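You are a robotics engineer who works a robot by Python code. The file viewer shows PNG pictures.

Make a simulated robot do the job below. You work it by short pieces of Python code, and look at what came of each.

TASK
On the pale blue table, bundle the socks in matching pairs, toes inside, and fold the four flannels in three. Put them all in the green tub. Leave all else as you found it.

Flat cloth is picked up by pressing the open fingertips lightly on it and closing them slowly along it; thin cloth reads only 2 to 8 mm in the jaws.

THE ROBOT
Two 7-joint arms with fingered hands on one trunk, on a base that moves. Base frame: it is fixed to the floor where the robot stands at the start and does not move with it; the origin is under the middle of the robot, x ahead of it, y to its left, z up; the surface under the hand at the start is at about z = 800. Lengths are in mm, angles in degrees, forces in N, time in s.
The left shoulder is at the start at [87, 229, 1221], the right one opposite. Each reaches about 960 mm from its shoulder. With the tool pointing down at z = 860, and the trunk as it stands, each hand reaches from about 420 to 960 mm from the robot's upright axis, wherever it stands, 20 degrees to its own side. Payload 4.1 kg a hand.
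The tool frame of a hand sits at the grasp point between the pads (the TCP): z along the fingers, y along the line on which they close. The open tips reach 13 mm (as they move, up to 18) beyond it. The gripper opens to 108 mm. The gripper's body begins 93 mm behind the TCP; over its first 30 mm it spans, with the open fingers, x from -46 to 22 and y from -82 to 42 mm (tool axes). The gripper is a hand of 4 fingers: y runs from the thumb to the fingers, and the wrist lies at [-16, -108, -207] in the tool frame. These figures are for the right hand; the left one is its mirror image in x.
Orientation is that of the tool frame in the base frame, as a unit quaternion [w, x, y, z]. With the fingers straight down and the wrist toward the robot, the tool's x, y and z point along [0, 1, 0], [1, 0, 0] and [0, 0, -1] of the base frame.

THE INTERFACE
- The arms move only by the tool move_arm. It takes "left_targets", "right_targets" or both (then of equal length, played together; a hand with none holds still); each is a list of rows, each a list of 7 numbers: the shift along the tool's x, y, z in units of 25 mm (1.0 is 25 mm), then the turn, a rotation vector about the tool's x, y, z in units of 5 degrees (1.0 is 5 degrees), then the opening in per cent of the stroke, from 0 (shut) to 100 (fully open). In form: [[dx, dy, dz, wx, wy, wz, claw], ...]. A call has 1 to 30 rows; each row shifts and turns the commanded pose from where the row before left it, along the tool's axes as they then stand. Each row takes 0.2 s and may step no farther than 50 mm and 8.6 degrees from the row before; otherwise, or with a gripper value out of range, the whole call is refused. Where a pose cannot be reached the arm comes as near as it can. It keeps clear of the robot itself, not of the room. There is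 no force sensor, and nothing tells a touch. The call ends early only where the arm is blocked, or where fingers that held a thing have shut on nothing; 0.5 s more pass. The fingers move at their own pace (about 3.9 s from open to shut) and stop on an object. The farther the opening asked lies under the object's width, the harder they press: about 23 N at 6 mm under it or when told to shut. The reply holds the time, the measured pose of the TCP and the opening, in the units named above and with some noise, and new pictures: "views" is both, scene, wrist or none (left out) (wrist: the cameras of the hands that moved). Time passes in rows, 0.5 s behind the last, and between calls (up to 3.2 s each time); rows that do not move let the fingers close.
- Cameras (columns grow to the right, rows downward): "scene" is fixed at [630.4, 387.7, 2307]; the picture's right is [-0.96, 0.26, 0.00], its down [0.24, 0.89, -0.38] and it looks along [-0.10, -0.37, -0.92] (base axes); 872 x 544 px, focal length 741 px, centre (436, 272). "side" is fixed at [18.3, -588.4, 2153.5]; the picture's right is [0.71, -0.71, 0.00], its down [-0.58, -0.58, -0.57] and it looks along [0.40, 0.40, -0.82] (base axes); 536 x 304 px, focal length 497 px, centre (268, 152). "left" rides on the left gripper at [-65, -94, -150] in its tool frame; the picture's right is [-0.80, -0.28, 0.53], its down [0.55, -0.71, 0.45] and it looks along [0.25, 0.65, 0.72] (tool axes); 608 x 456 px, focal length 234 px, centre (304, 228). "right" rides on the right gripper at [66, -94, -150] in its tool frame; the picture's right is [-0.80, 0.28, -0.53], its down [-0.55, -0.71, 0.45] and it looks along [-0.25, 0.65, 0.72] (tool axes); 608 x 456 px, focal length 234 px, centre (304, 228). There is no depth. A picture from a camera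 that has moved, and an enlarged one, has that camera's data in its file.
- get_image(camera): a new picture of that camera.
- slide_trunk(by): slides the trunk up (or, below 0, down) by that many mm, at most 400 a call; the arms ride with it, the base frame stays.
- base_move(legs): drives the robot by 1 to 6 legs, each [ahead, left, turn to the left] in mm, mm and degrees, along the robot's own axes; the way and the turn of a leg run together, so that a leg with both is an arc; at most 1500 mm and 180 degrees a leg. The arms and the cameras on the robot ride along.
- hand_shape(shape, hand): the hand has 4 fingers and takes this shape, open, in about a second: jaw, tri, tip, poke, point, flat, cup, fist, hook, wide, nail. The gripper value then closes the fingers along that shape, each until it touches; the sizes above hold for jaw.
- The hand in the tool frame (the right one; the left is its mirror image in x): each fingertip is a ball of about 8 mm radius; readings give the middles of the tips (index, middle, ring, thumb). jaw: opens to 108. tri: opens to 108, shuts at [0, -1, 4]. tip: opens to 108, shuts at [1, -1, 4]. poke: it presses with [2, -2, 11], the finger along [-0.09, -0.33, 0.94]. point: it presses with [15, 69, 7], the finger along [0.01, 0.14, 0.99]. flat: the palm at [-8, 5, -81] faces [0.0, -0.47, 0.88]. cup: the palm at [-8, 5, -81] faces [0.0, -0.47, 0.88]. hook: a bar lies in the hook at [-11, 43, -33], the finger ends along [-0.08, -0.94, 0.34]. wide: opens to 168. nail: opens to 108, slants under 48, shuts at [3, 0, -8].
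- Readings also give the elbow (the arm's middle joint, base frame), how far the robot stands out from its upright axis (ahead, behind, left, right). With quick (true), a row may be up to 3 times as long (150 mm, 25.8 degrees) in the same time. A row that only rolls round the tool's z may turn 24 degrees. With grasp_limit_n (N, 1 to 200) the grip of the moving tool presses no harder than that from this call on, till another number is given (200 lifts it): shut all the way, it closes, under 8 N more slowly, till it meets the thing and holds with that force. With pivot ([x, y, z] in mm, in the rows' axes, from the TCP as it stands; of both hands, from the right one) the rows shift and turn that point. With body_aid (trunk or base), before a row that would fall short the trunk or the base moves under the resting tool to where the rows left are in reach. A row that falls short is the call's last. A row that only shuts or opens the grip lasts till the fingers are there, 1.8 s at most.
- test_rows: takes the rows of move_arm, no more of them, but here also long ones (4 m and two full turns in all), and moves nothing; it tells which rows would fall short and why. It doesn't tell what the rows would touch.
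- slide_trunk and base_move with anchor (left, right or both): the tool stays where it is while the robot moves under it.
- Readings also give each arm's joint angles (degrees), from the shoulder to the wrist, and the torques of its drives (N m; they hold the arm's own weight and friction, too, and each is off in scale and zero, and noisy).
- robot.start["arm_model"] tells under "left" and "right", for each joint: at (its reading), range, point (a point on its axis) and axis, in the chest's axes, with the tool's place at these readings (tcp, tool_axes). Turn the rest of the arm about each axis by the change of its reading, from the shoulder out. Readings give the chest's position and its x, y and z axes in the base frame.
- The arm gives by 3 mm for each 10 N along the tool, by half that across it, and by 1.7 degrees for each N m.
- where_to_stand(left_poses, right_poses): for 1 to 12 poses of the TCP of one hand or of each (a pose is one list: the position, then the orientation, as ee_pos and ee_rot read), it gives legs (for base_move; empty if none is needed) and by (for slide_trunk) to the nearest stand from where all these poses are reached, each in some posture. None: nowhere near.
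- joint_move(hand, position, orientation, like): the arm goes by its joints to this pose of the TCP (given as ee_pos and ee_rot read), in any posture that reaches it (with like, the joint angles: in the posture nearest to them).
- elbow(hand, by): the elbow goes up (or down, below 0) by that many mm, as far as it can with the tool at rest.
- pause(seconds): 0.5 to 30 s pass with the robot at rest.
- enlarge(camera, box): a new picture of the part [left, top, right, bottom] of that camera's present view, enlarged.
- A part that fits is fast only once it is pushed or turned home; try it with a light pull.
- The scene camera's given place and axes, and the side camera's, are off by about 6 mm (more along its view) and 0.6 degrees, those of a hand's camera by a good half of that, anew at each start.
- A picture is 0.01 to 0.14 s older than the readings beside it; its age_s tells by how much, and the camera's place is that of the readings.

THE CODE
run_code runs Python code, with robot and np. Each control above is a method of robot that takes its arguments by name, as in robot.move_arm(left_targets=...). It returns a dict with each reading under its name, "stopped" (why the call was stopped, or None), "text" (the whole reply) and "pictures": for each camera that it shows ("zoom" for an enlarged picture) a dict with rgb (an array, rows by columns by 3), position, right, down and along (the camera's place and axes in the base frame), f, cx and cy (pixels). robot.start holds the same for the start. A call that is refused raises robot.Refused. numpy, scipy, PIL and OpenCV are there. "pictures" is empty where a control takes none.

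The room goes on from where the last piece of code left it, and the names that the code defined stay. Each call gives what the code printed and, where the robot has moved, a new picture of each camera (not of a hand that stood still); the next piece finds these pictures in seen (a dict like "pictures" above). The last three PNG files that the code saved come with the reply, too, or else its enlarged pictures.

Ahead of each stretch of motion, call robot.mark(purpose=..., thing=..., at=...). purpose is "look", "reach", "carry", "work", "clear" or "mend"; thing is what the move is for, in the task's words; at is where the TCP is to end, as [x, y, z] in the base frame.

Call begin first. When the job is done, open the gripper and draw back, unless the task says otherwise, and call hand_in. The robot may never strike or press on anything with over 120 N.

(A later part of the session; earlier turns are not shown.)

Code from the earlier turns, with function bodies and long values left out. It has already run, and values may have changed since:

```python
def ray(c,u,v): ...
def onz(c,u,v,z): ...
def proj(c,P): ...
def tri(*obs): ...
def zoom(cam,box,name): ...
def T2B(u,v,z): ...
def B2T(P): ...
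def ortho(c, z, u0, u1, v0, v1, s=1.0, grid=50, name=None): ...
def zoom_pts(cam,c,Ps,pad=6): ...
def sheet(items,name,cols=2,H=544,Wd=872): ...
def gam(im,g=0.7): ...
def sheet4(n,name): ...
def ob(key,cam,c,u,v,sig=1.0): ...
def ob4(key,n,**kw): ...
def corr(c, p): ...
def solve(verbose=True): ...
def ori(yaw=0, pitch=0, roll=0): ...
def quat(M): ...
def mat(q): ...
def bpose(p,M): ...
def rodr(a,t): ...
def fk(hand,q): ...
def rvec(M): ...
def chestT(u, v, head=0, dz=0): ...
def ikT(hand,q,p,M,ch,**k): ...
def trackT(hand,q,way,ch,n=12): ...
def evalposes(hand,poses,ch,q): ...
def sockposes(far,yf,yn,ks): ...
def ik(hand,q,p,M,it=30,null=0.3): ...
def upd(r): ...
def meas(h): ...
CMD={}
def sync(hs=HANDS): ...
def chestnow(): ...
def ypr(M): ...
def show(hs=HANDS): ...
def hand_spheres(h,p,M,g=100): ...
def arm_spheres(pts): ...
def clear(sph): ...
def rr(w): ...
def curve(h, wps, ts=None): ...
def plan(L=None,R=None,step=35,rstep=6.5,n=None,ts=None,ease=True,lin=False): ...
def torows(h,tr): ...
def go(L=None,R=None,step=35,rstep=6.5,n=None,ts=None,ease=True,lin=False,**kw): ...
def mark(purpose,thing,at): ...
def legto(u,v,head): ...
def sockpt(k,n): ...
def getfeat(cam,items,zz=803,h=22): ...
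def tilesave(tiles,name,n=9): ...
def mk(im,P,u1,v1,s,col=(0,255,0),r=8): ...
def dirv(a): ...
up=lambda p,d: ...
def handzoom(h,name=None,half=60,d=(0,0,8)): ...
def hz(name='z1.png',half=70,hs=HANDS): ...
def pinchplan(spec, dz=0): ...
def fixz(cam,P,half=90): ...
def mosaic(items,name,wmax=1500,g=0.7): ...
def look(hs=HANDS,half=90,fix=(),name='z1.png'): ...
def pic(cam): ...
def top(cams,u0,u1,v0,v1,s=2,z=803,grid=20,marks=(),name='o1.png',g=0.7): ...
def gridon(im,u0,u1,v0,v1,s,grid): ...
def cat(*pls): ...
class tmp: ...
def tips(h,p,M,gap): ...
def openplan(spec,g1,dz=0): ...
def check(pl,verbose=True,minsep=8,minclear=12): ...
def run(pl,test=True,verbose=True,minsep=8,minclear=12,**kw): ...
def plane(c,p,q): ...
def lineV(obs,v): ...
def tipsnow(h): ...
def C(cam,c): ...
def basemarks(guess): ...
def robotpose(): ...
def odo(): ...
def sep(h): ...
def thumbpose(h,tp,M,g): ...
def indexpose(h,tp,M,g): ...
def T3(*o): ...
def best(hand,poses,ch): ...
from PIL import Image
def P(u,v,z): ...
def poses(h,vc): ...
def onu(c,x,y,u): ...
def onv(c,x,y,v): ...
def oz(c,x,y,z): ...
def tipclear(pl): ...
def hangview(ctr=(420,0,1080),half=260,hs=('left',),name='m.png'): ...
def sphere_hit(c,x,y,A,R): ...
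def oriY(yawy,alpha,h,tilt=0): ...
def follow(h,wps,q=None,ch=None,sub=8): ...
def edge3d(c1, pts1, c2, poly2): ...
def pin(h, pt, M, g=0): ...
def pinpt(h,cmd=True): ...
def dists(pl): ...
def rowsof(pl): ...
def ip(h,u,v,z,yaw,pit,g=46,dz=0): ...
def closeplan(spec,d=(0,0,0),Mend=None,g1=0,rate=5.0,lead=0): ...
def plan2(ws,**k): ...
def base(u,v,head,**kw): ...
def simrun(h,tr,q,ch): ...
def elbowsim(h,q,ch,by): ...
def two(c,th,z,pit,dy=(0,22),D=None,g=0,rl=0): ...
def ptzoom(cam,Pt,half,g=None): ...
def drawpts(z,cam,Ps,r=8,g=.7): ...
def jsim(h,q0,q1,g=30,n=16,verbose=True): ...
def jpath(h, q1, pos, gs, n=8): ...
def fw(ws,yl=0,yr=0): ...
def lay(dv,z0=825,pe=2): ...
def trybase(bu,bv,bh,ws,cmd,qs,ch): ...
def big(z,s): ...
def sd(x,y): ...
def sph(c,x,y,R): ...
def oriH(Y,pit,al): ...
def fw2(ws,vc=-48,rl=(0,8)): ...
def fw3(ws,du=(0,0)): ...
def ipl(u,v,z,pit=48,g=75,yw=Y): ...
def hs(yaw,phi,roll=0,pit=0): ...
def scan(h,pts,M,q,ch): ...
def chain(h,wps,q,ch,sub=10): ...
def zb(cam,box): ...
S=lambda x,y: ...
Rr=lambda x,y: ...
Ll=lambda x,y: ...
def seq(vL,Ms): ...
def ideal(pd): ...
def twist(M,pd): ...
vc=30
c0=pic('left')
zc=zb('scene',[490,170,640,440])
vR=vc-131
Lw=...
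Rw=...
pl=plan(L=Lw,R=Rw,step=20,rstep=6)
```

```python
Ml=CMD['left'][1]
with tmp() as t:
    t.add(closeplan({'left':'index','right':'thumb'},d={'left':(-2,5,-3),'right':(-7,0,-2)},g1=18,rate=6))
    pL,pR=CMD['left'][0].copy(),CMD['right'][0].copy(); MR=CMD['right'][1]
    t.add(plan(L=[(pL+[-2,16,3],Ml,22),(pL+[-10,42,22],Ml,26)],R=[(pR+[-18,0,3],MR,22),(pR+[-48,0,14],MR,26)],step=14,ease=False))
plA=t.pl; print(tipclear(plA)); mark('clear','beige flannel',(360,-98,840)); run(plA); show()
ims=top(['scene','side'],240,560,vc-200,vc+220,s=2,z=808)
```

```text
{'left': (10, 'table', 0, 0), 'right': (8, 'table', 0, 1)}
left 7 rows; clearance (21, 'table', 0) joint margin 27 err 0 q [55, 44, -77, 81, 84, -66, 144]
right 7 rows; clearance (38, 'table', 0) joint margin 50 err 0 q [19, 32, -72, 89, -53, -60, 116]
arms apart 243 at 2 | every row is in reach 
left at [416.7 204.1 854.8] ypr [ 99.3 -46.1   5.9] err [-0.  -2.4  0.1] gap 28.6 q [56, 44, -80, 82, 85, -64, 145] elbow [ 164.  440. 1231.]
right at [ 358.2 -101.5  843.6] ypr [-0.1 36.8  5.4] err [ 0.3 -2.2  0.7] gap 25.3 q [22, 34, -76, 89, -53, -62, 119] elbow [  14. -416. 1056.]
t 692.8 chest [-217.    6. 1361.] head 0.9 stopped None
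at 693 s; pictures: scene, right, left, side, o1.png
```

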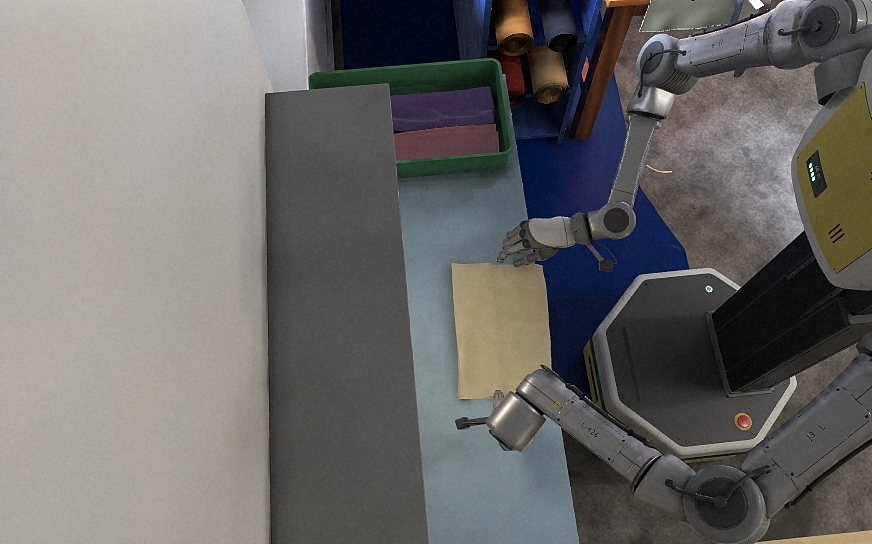

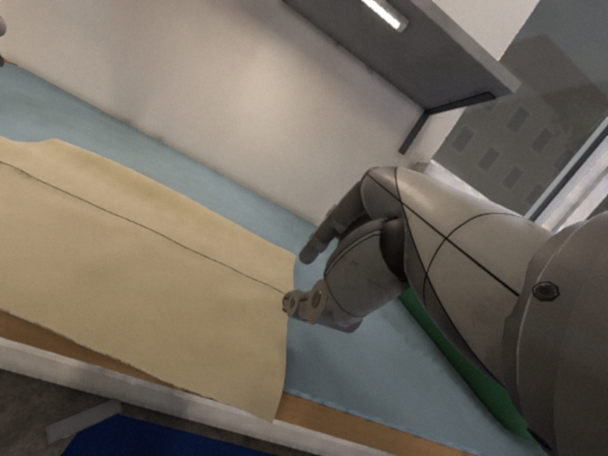

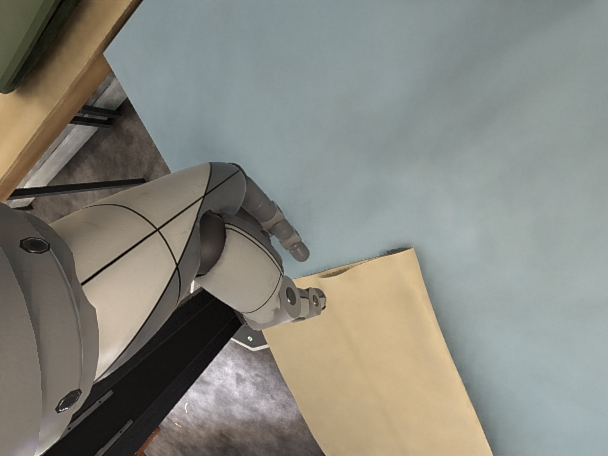

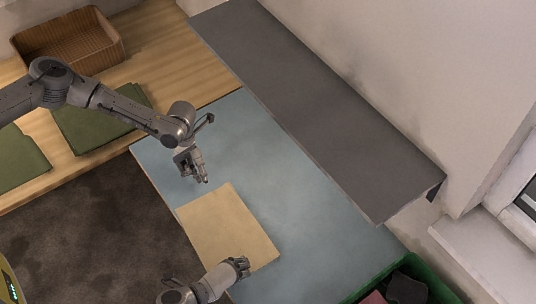

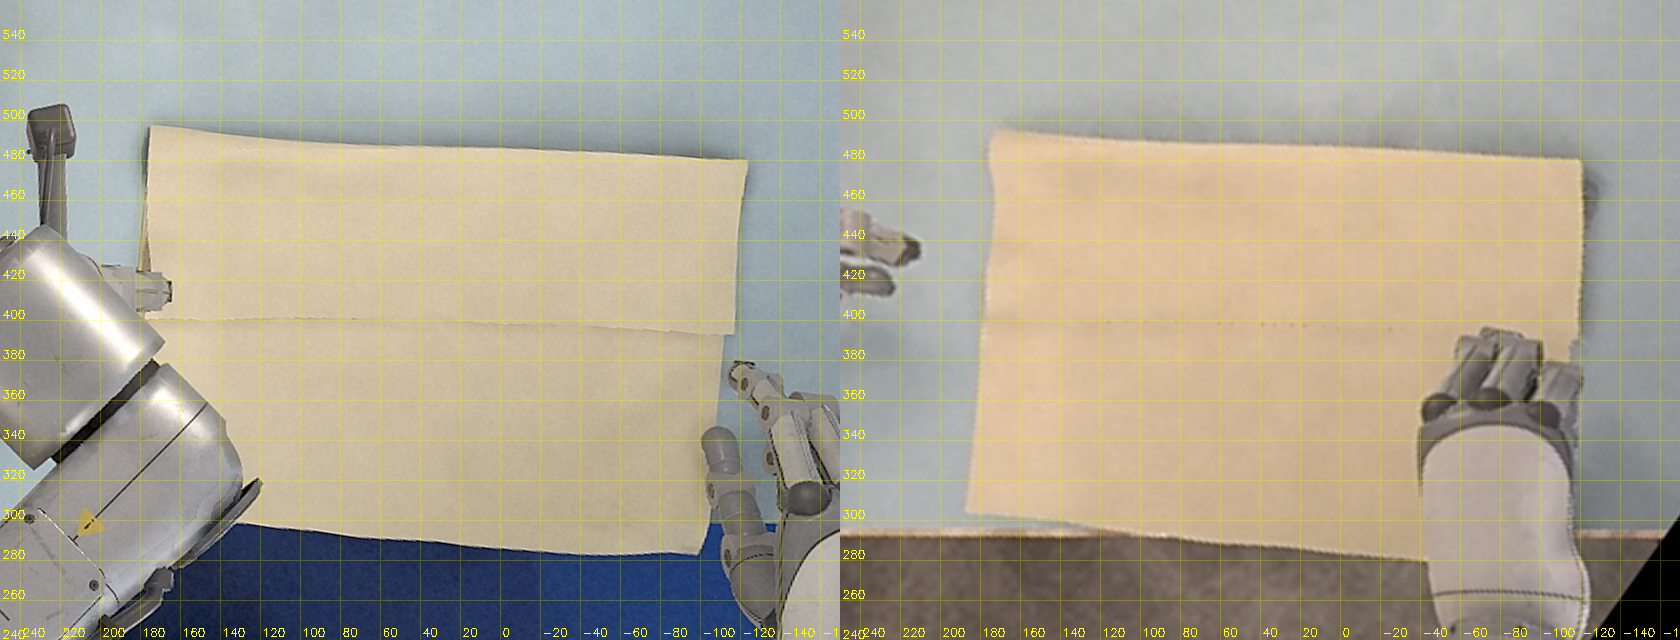

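```python
vl,vr=172,-90
Lw=[indexpose('left',p,ori(*M),g) for p,M,g in[((400,222,895),(85,-24,8),30),((368,205,912),(55,2,4),36),((335,187,895),(22,30,0),44),((316,175,853),(2,45,0),48),((320,vl,826),(0,46,0),48),((324,vl,813),(0,46,0),48)]]
Rw=[indexpose('right',p,ori(*M),g) for p,M,g in[((350,-98,860),(-4,39,6),30),((328,-95,862),(-3,44,4),36),((308,-92,858),(-1,51,2),44),((297,vr,846),(0,56,0),48),((301,vr,824),(0,57,0),48),((304,vr,813),(0,57,0),48)]]
pl=plan(L=Lw,R=Rw,step=24,rstep=7); print(tipclear(pl))
mark('reach','beige flannel',(324,vl,806)); run(pl); show(); print(tipsnow('left')[[0,3]].round(1),tipsnow('right')[[0,3]].round(1))
ims=top(['scene'],240,560,vc-200,vc+220,s=2,z=804)
look(half=80)
```

```text
{'left': (6, 'table', 22, 0), 'right': (6, 'table', 22, 0)}
left 23 rows; clearance (30, 'table', 22) joint margin 8 err 0 q [40, 34, -121, 81, -46, -91, 146]
right 23 rows; clearance (33, 'table', 22) joint margin 37 err 0 q [11, 23, -74, 66, -89, -74, 135]
arms apart 72 at 19 | every row is in reach 
left at [296.6 170.4 792. ] ypr [ 0.1 46.1 -0.2] err [-0.9 -2.9  0.6] gap 51.3 q [44, 31, -127, 82, -41, -95, 149] elbow [ 111.  393. 1114.]
right at [282.1 -93.5 787. ] ypr [ 0.2 57.1  0.1] err [-0.1 -2.2  0.3] gap 50.5 q [16, 24, -84, 66, -81, -80, 137] elbow [ -28. -362. 1014.]
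t 697.9 chest [-219.    6. 1361.] head 0.9 stopped None
[[322.3 171.3 812.7]
 [275.7 173.4 765.9]] [[304.  -93.8 811.7]
 [266.3 -96.8 757.1]]
at 698 s; pictures: scene, right, left, side, o1.png, z1.png
```

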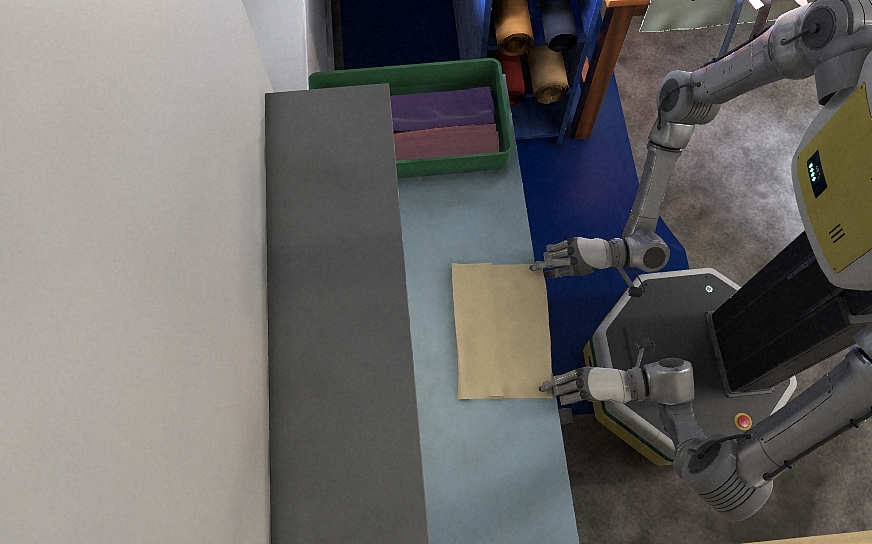

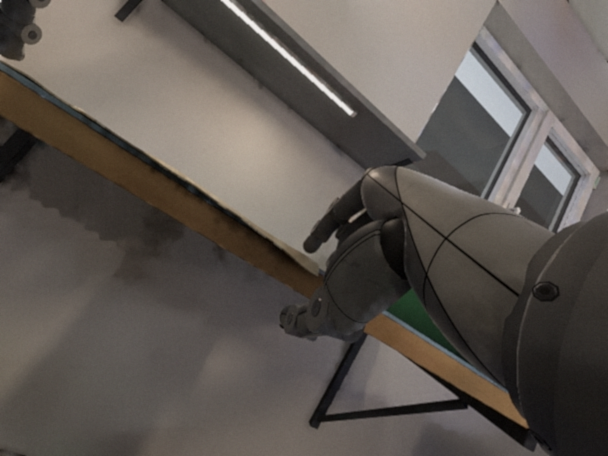

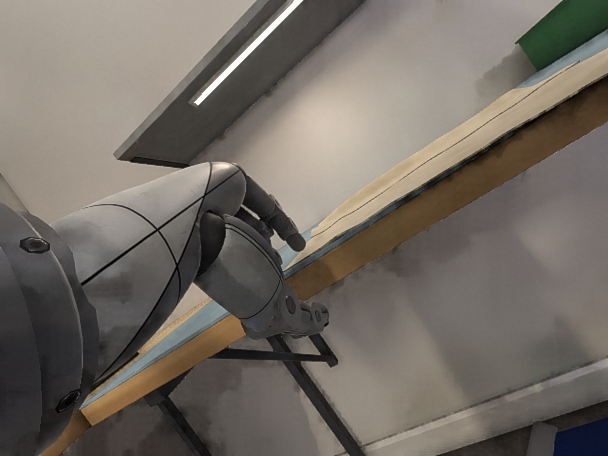

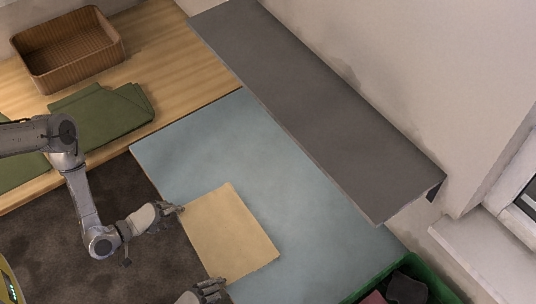

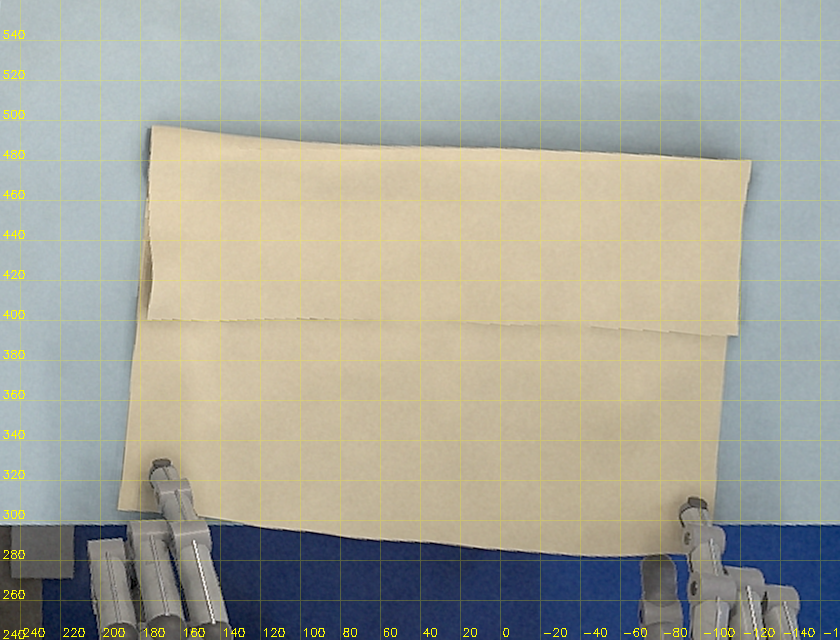

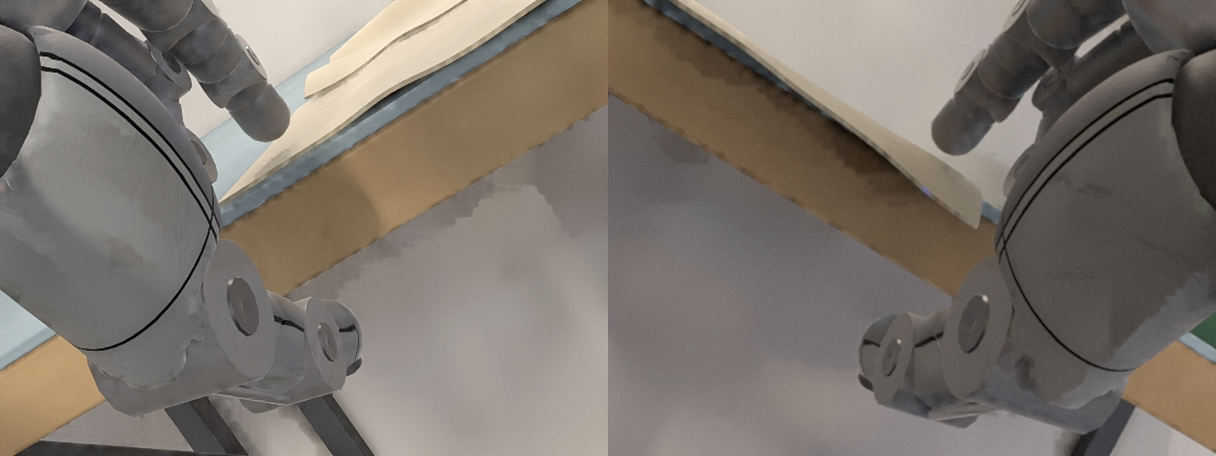

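```python
vl,vr=173,-88
with tmp() as t:
    t.add(plan(L=[ip('left',326,vl,806.3,0,46,48)],R=[ip('right',305,vr,806.8,0,57,48)],n=2,ease=False))
    t.add(plan(L=[ip('left',302.5,vl+1,806.5,0,55,44)],R=[ip('right',301,vr,806.8,0,57,44)],n=5))
mark('reach','beige flannel',(300,vl,803)); run(t.pl); show(); print(tipsnow('left')[[0,3]].round(1),tipsnow('right')[[0,3]].round(1))
ims=top(['scene'],240,560,vc-200,vc+220,s=2,z=804)
look(half=80)
```

```text
left 7 rows; clearance (23, 'table', 2) joint margin 23 err 0 q [30, 32, -109, 71, -61, -91, 146]
right 7 rows; clearance (28, 'table', 2) joint margin 35 err 0 q [14, 23, -80, 65, -84, -77, 136]
arms apart 69 at 6 | every row is in reach 
left at [280.4 172.2 783.4] ypr [ 0.3 55.1  0.1] err [-0.6 -3.1  0.6] gap 48.5 q [34, 30, -117, 72, -55, -96, 147] elbow [  58.  394. 1071.]
right at [280.2 -91.7 782.9] ypr [ 0.2 57.1  0.1] err [-0.2 -2.4  0.6] gap 48.3 q [16, 24, -84, 65, -81, -80, 138] elbow [ -29. -358. 1013.]
t 699.8 chest [-219.    6. 1361.] head 0.9 stopped None
[[303.1 173.5 808.3]
 [264.9 175.1 755. ]] [[302.1 -92.1 807.6]
 [265.3 -94.7 755. ]]
at 700 s; pictures: scene, right, left, side, o1.png, z1.png
```

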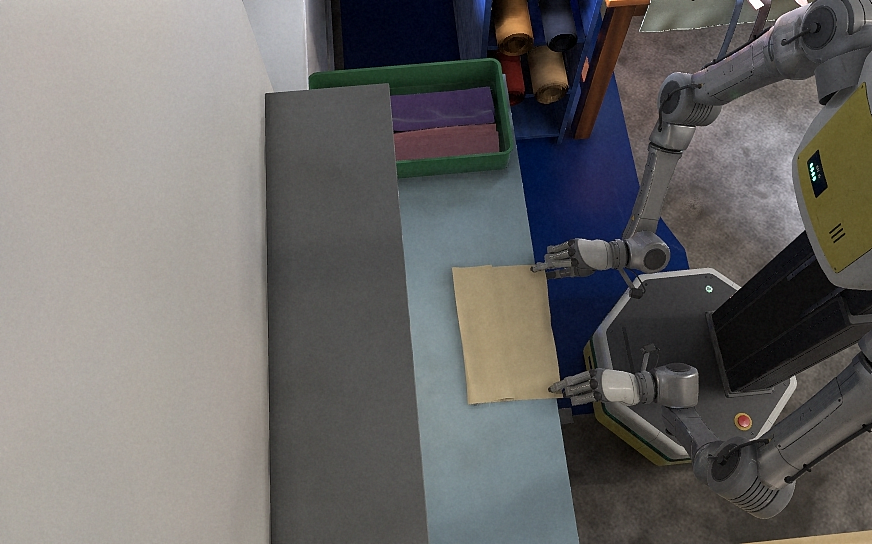

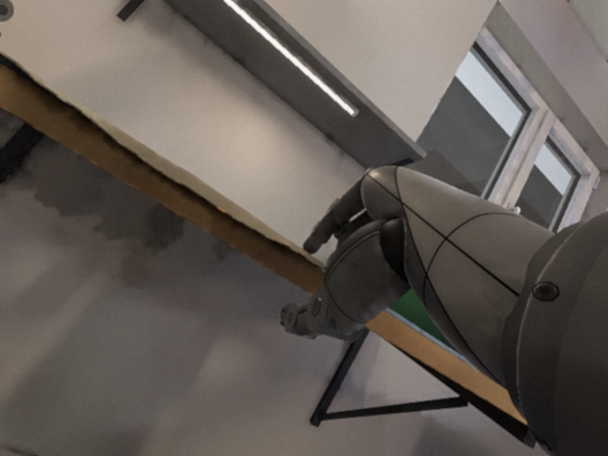

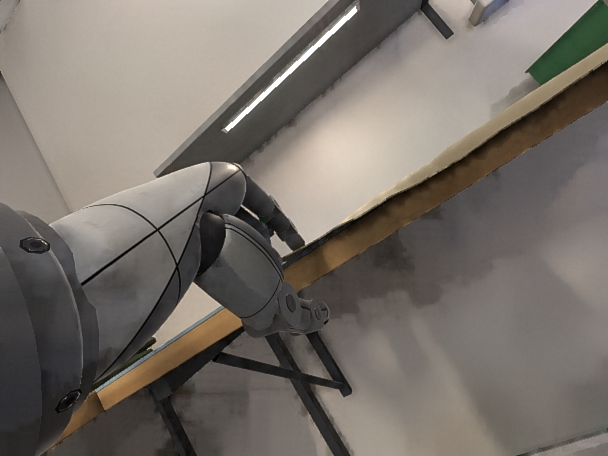

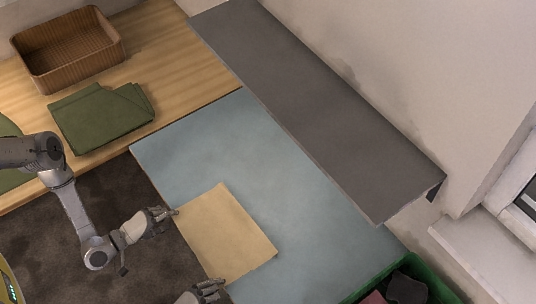

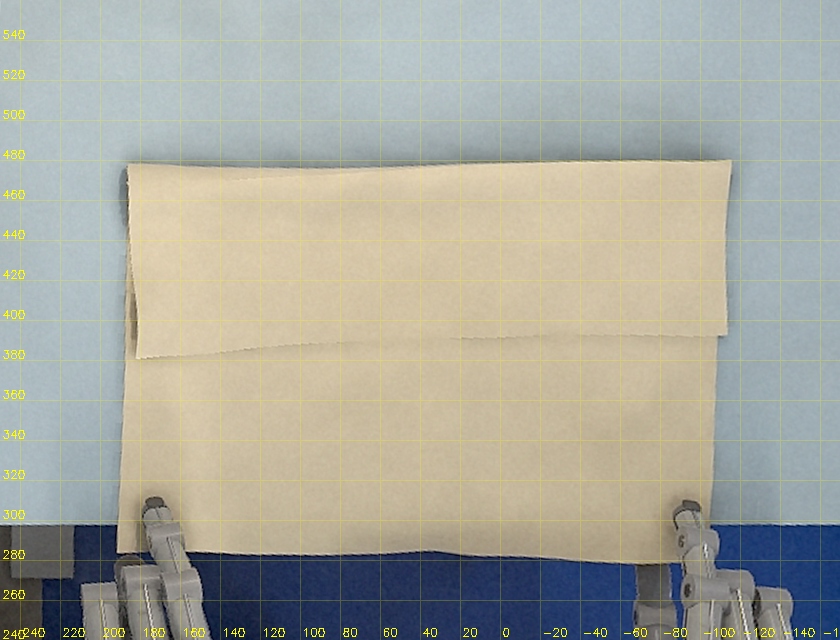

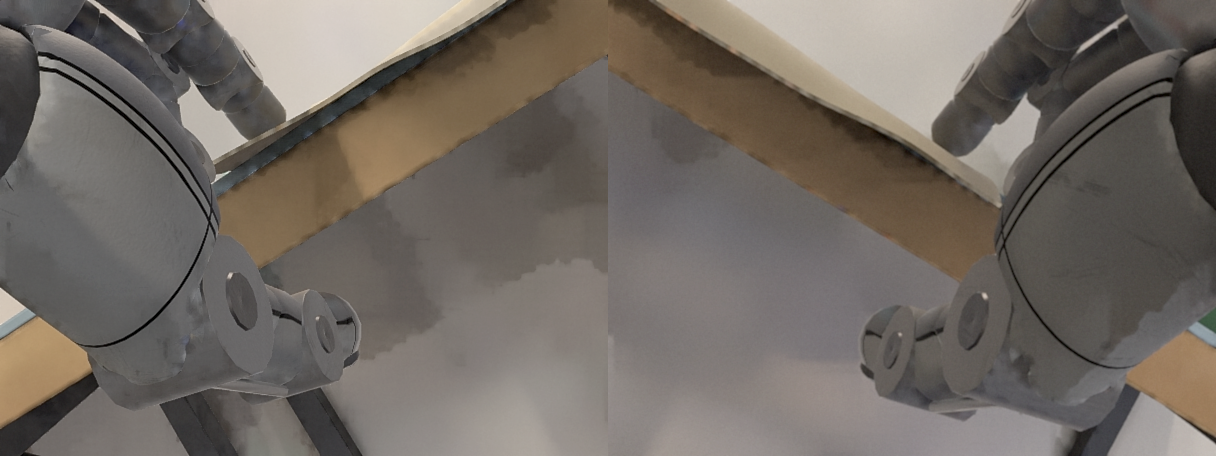

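```python
with tmp() as t:
    t.add(plan(L=[ip('left',300.2,vl+1,806.3,0,56,38)],R=[ip('right',299.8,vr,806.8,0,57,38)],n=2,ease=False))
    t.add(closeplan({'left':'index','right':'index'},d=(-1.5,0,2),lead=1))
run(t.pl); show(); print(sep('left'),sep('right'),pinpt('left').round(1),pinpt('right').round(1),pinpt('left',True).round(1),pinpt('right',True).round(1))
ims=top(['scene'],240,560,vc-200,vc+220,s=2,z=804)
look(half=60)
```

```text
left 11 rows; clearance (30, 'table', 0) joint margin 21 err 0 q [24, 35, -96, 73, -71, -84, 141]
right 11 rows; clearance (31, 'table', 0) joint margin 36 err 0 q [14, 24, -77, 69, -84, -75, 133]
arms apart 69 at 8 | every row is in reach 
left at [289.1 172.5 804.4] ypr [ 0.2 56.  -0. ] err [-1.3 -2.8  1.3] gap 0.0 q [34, 32, -113, 75, -58, -95, 145] elbow [  58.  406. 1078.]
right at [290.2 -91.7 804.4] ypr [ 0.1 57.   0.1] err [ 0.2 -2.4  1. ] gap 0.0 q [16, 26, -82, 70, -80, -79, 134] elbow [ -23. -369. 1018.]
t 703.2 chest [-220.    6. 1361.] head 0.9 stopped None
13.1 16.1 [293.3 174.2 801.1] [293.  -88.2 801.5] [293.3 174.2 801.1] [293.  -88.2 801.5]
at 703 s; pictures: scene, right, left, side, o1.png, z1.png
```

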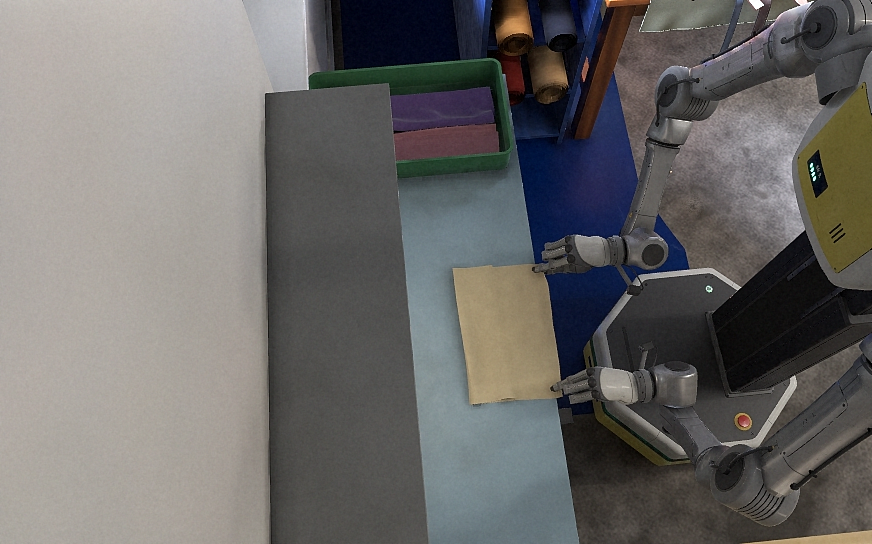

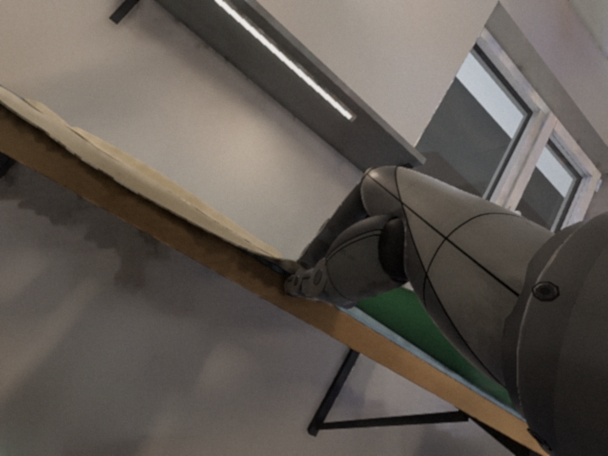

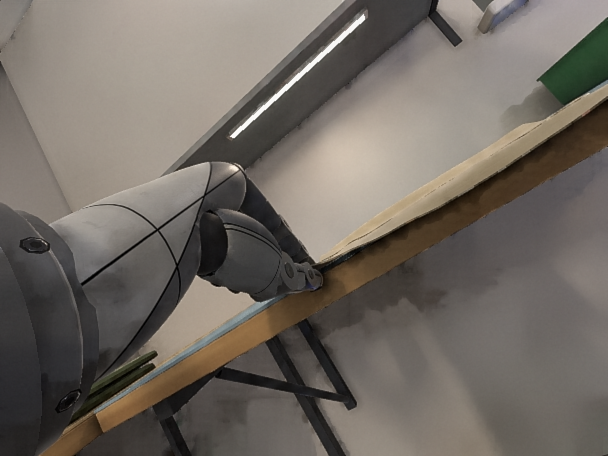

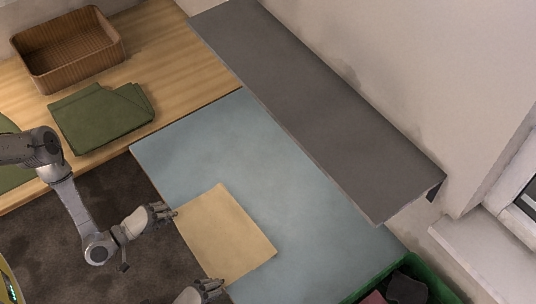

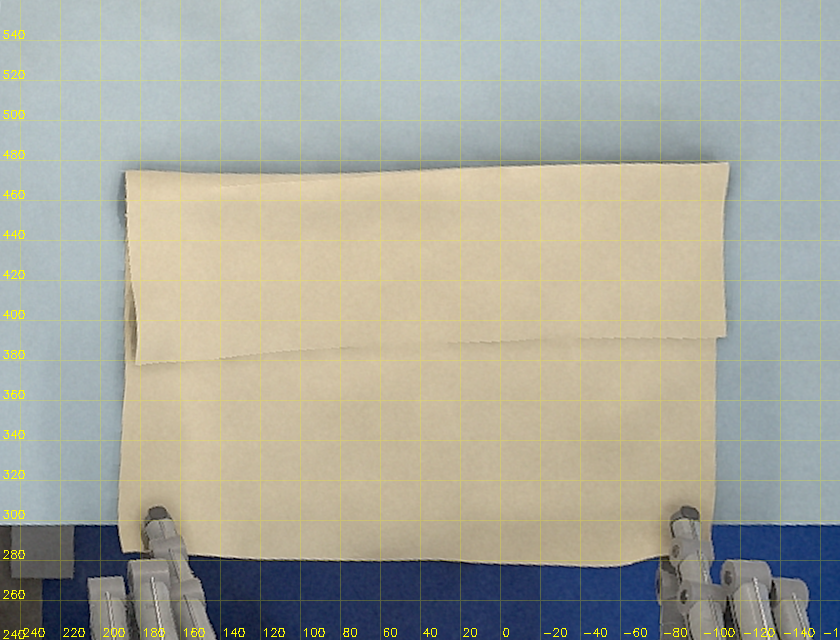

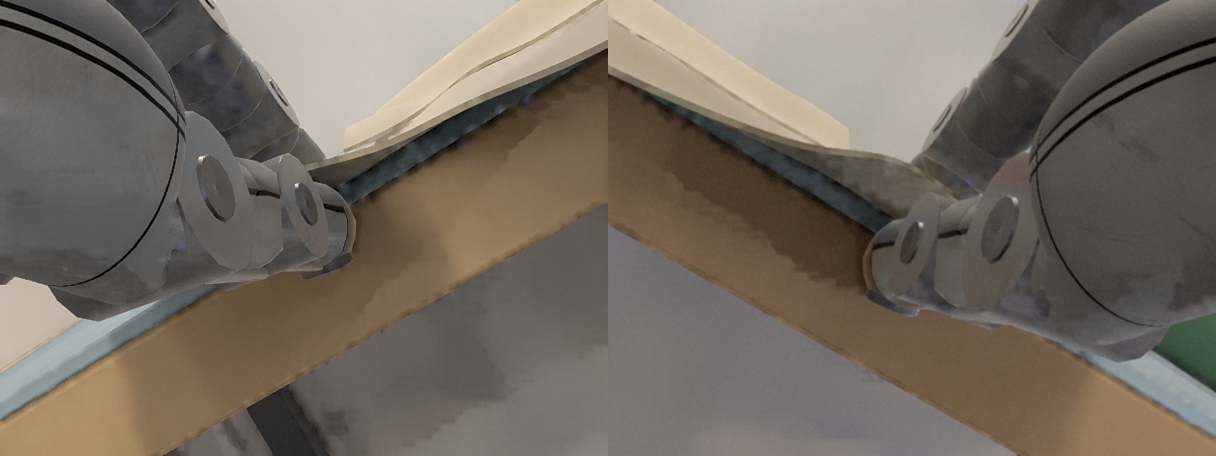

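```python
vl,vr=174.5,-88
pl=plan(**fw3([(272,812,57,0),(236,824,57,.5),(200,831,57,1)],du=(0,-3)),step=20); print(tipclear(pl))
mark('work','beige flannel',(200,43,831)); run(pl); show(); print(sep('left'),sep('right'))
ims=top(['scene','side'],160,460,vc-200,vc+220,s=2,z=808)
```

```text
{'left': (5, 'table', 0, 0), 'right': (5, 'table', 0, 0)}
left 7 rows; clearance (43, 'table', 0) joint margin 20 err 0 q [20, 39, -102, 86, -75, -95, 135]
right 7 rows; clearance (43, 'table', 0) joint margin 33 err 0 q [6, 28, -81, 83, -88, -82, 125]
arms apart 69 at 0 | every row is in reach 
left at [196.5 173.  833.6] ypr [ 0.2 56.7 -0. ] err [-0.6 -2.6  0.7] gap 0.0 q [23, 37, -106, 87, -71, -98, 135] elbow [  -9.  443. 1064.]
right at [194.4 -91.6 832.7] ypr [ 0.3 57.   0.1] err [ 0.3 -2.5 -0.2] gap 0.0 q [9, 30, -86, 83, -84, -86, 127] elbow [ -74. -398. 1018.]
t 705.1 chest [-220.    6. 1361.] head 0.9 stopped None
13.5 17.1
at 705 s; pictures: scene, right, left, side, o1.png
```

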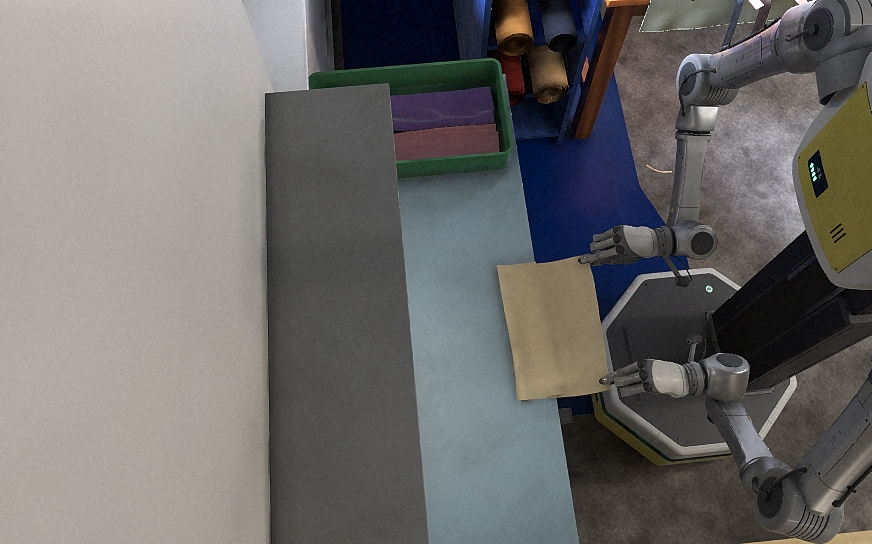

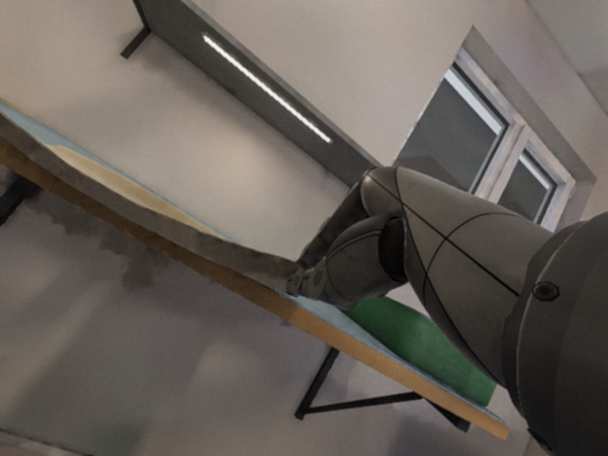

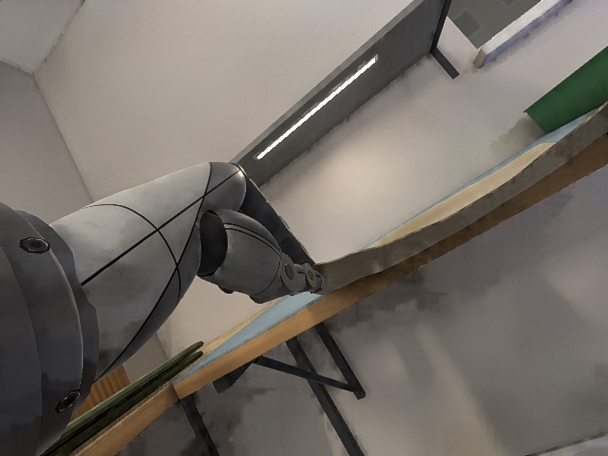

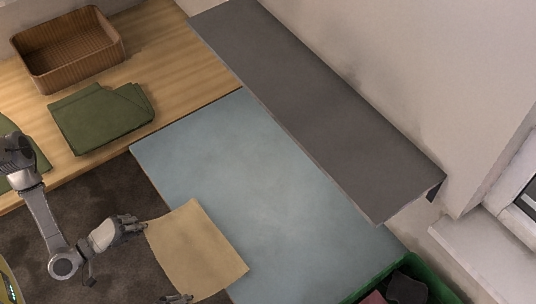

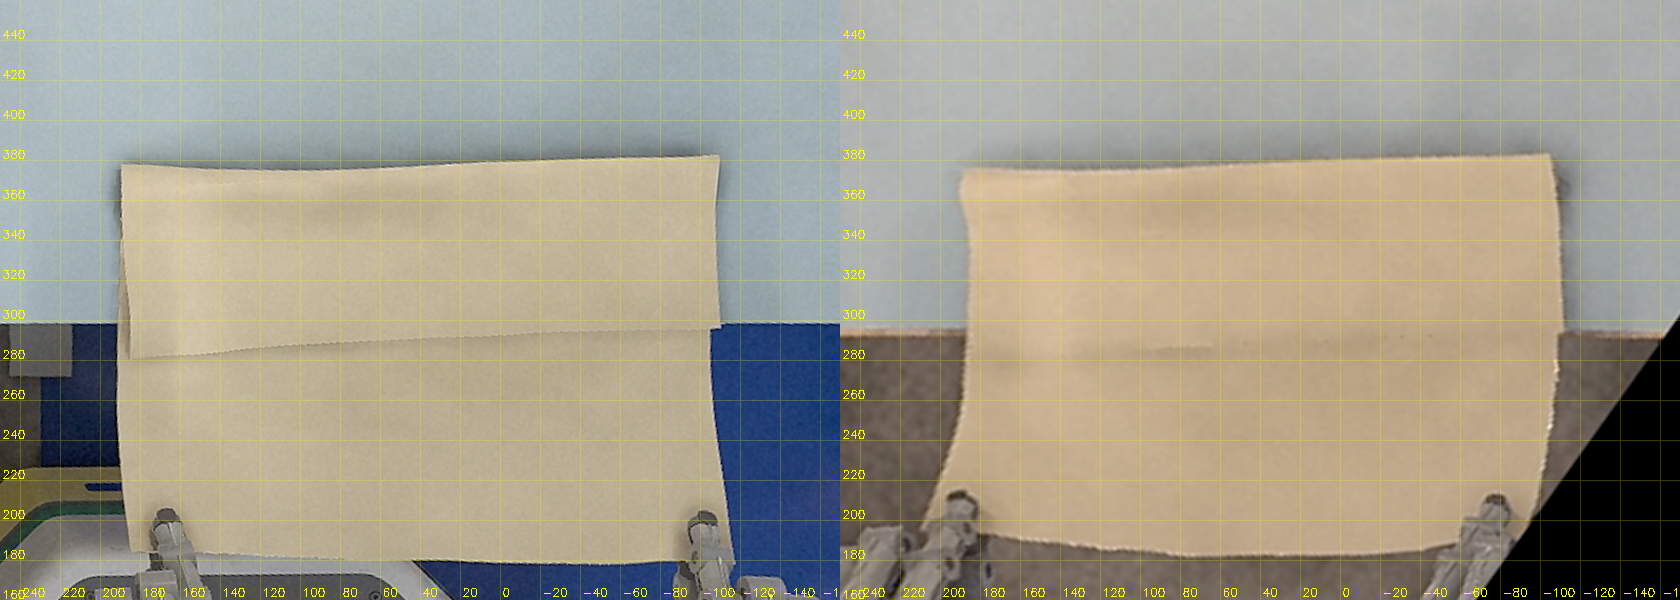

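```python
A=[(198,836,57),(212,861,50),(246,879,36),(289,879,19),(324,859,5),(342,821,-3)]; dR=[-7,-6,-4,0,2,3]; dz=[0,2,3,3,2,0]
pl=plan(L=[pin('left',(u,vl,z),ori(0,p)) for u,z,p in A],R=[pin('right',(u+d,vr,z+e),ori(0,p)) for (u,z,p),d,e in zip(A,dR,dz)],step=18,rstep=6); print(tipclear(pl))
mark('work','beige flannel',(343,43,821)); run(pl); show(); print(sep('left'),sep('right'))
ims=top(['scene','side'],220,440,vc-200,vc+220,s=2,z=812)
look(half=90)
```

```text
{'left': (13, 'table', 13, 0), 'right': (13, 'table', 13, 0)}
left 14 rows; clearance (48, 'table', 13) joint margin 18 err 0 q [40, 45, -84, 103, 10, -61, 91]
right 14 rows; clearance (48, 'table', 13) joint margin 29 err 0 q [26, 28, -62, 98, 3, -73, 72]
arms apart 69 at 10 | every row is in reach 
left at [342.1 172.7 825.3] ypr [-0.  -3.1  0.1] err [-0.1 -2.9  0.8] gap 0.0 q [49, 46, -97, 104, 10, -59, 102] elbow [ 127.  460. 1194.]
right at [346.5 -91.1 824.5] ypr [ 0.  -2.6  0.1] err [ 1.3 -1.9  0. ] gap 0.0 q [29, 32, -68, 100, 5, -71, 78] elbow [  66. -395. 1075.]
t 708.4 chest [-217.    7. 1362.] head 0.9 stopped None
12.3 16.5
at 708 s; pictures: scene, right, left, side, o1.png, z1.png
```

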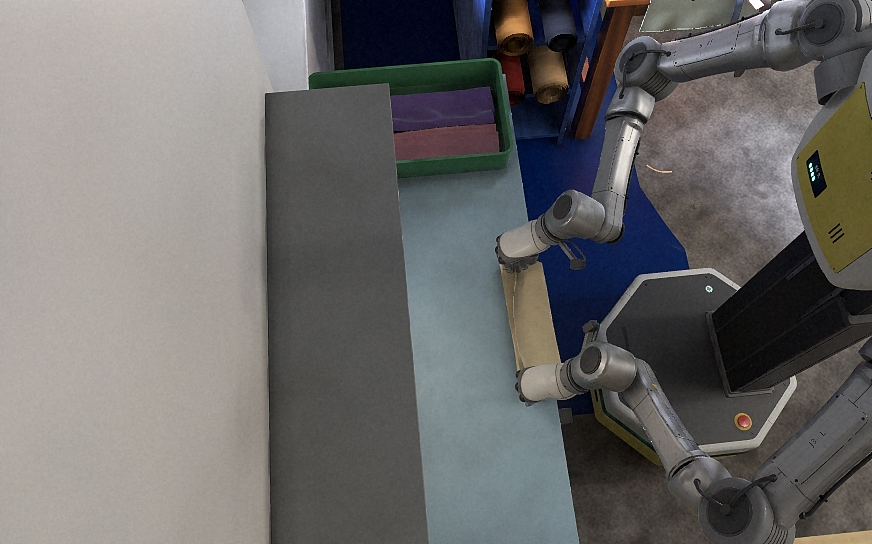

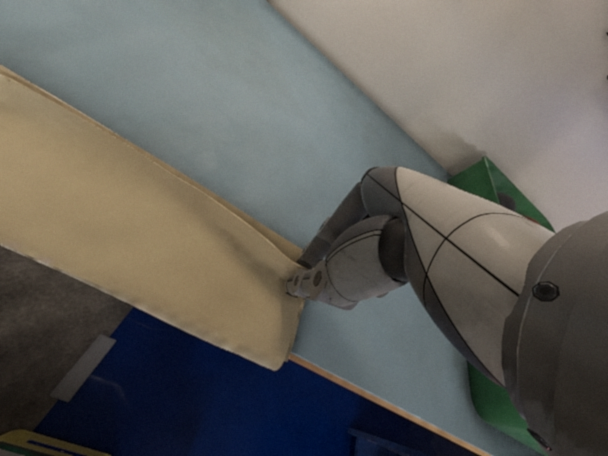

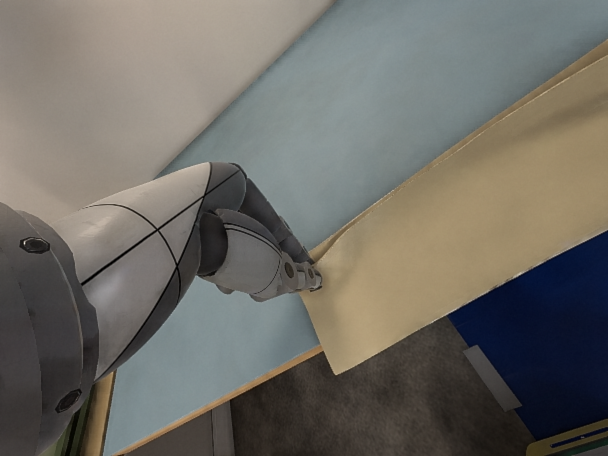

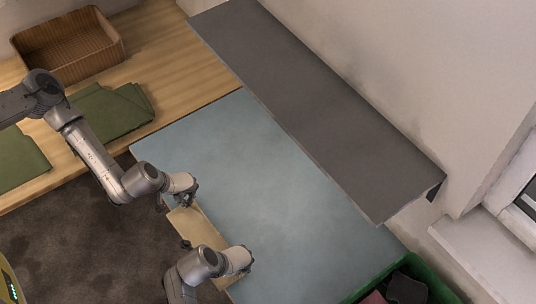

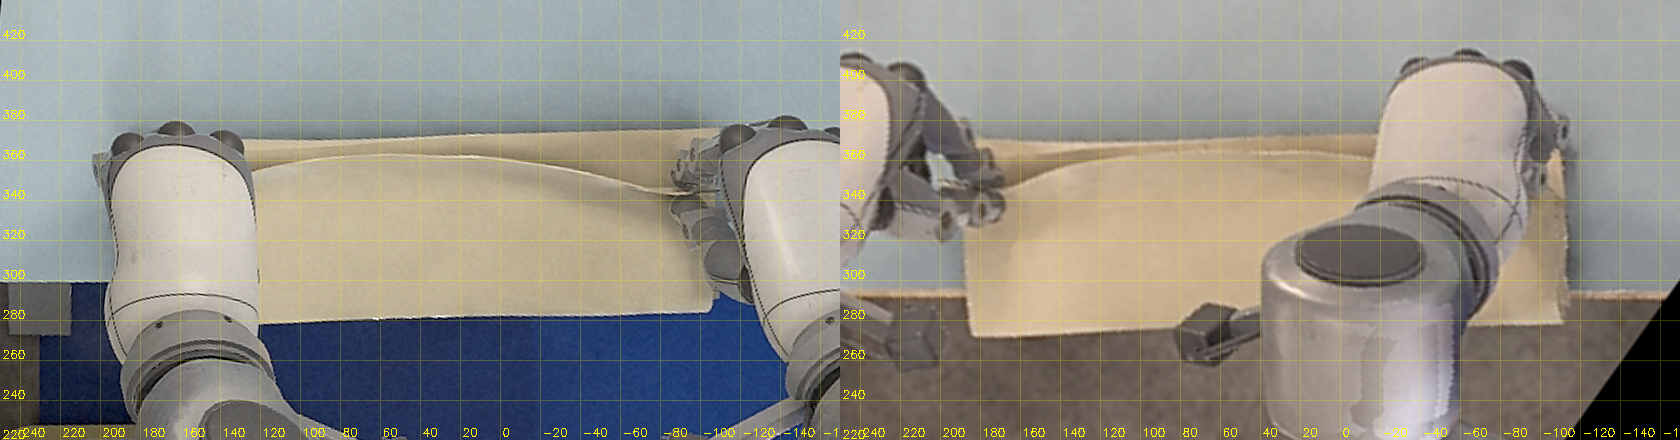

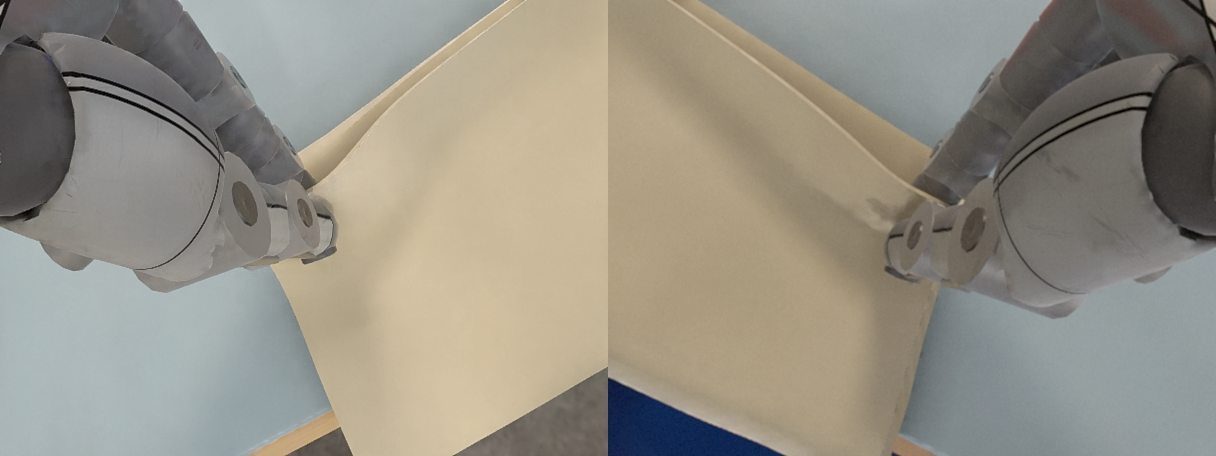

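```python
cvL,cvR=160,-43
with tmp() as t:
    t.add(closeplan({'left':'thumb','right':'thumb'},d={'left':(4,0,2),'right':(1,0,2)},g1=24))
    pL,ML,_=CMD['left']; pR,MR,_=CMD['right']; pL=np.array(pL); pR=np.array(pR)
    t.add(plan(L=[(pL+[7,0,9],ML,26),(pL+[8,-2,43],ML,36),ip('left',345,cvL+5,868,14,24,48),ip('left',303,cvL,856,26,44,48),ip('left',300,cvL,830,30,50,48)],
               R=[(pR+[7,0,9],MR,26),(pR+[8,8,43],MR,36),ip('right',345,cvR-18,868,10,24,48),ip('right',303,cvR-3,856,19,44,48),ip('right',301,cvR,830,22,50,48)],step=20,rstep=6.5))
print(tipclear(t.pl)); mark('reach','beige flannel',(303,cvL,808)); run(t.pl); show()
ims=top(['scene','side'],220,440,vc-200,vc+220,s=2,z=810)
look(half=110)
```

```text
{'left': (13, 'table', 0, 0), 'right': (13, 'table', 0, 0)}
left 19 rows; clearance (48, 'table', 0) joint margin 12 err 0 q [19, 19, -86, 72, -54, -102, 126]
right 19 rows; clearance (48, 'table', 0) joint margin 34 err 0 q [15, 32, -75, 78, -94, -51, 138]
arms apart 21 at 15 | every row is in reach 
left at [277.6 146.9 807.2] ypr [30.1 49.9 -0.1] err [-0.3 -1.8  0.6] gap 49.0 q [23, 19, -92, 73, -48, -106, 128] elbow [   5.  326. 1018.]
right at [279.4 -55.8 807.1] ypr [22.2 50.2  0.1] err [ 0.9 -2.3  0.5] gap 49.1 q [17, 34, -78, 77, -92, -54, 139] elbow [ -20. -417. 1043.]
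t 712.8 chest [-219.    6. 1362.] head 0.9 stopped None
at 713 s; pictures: scene, right, left, side, o1.png, z1.png
```

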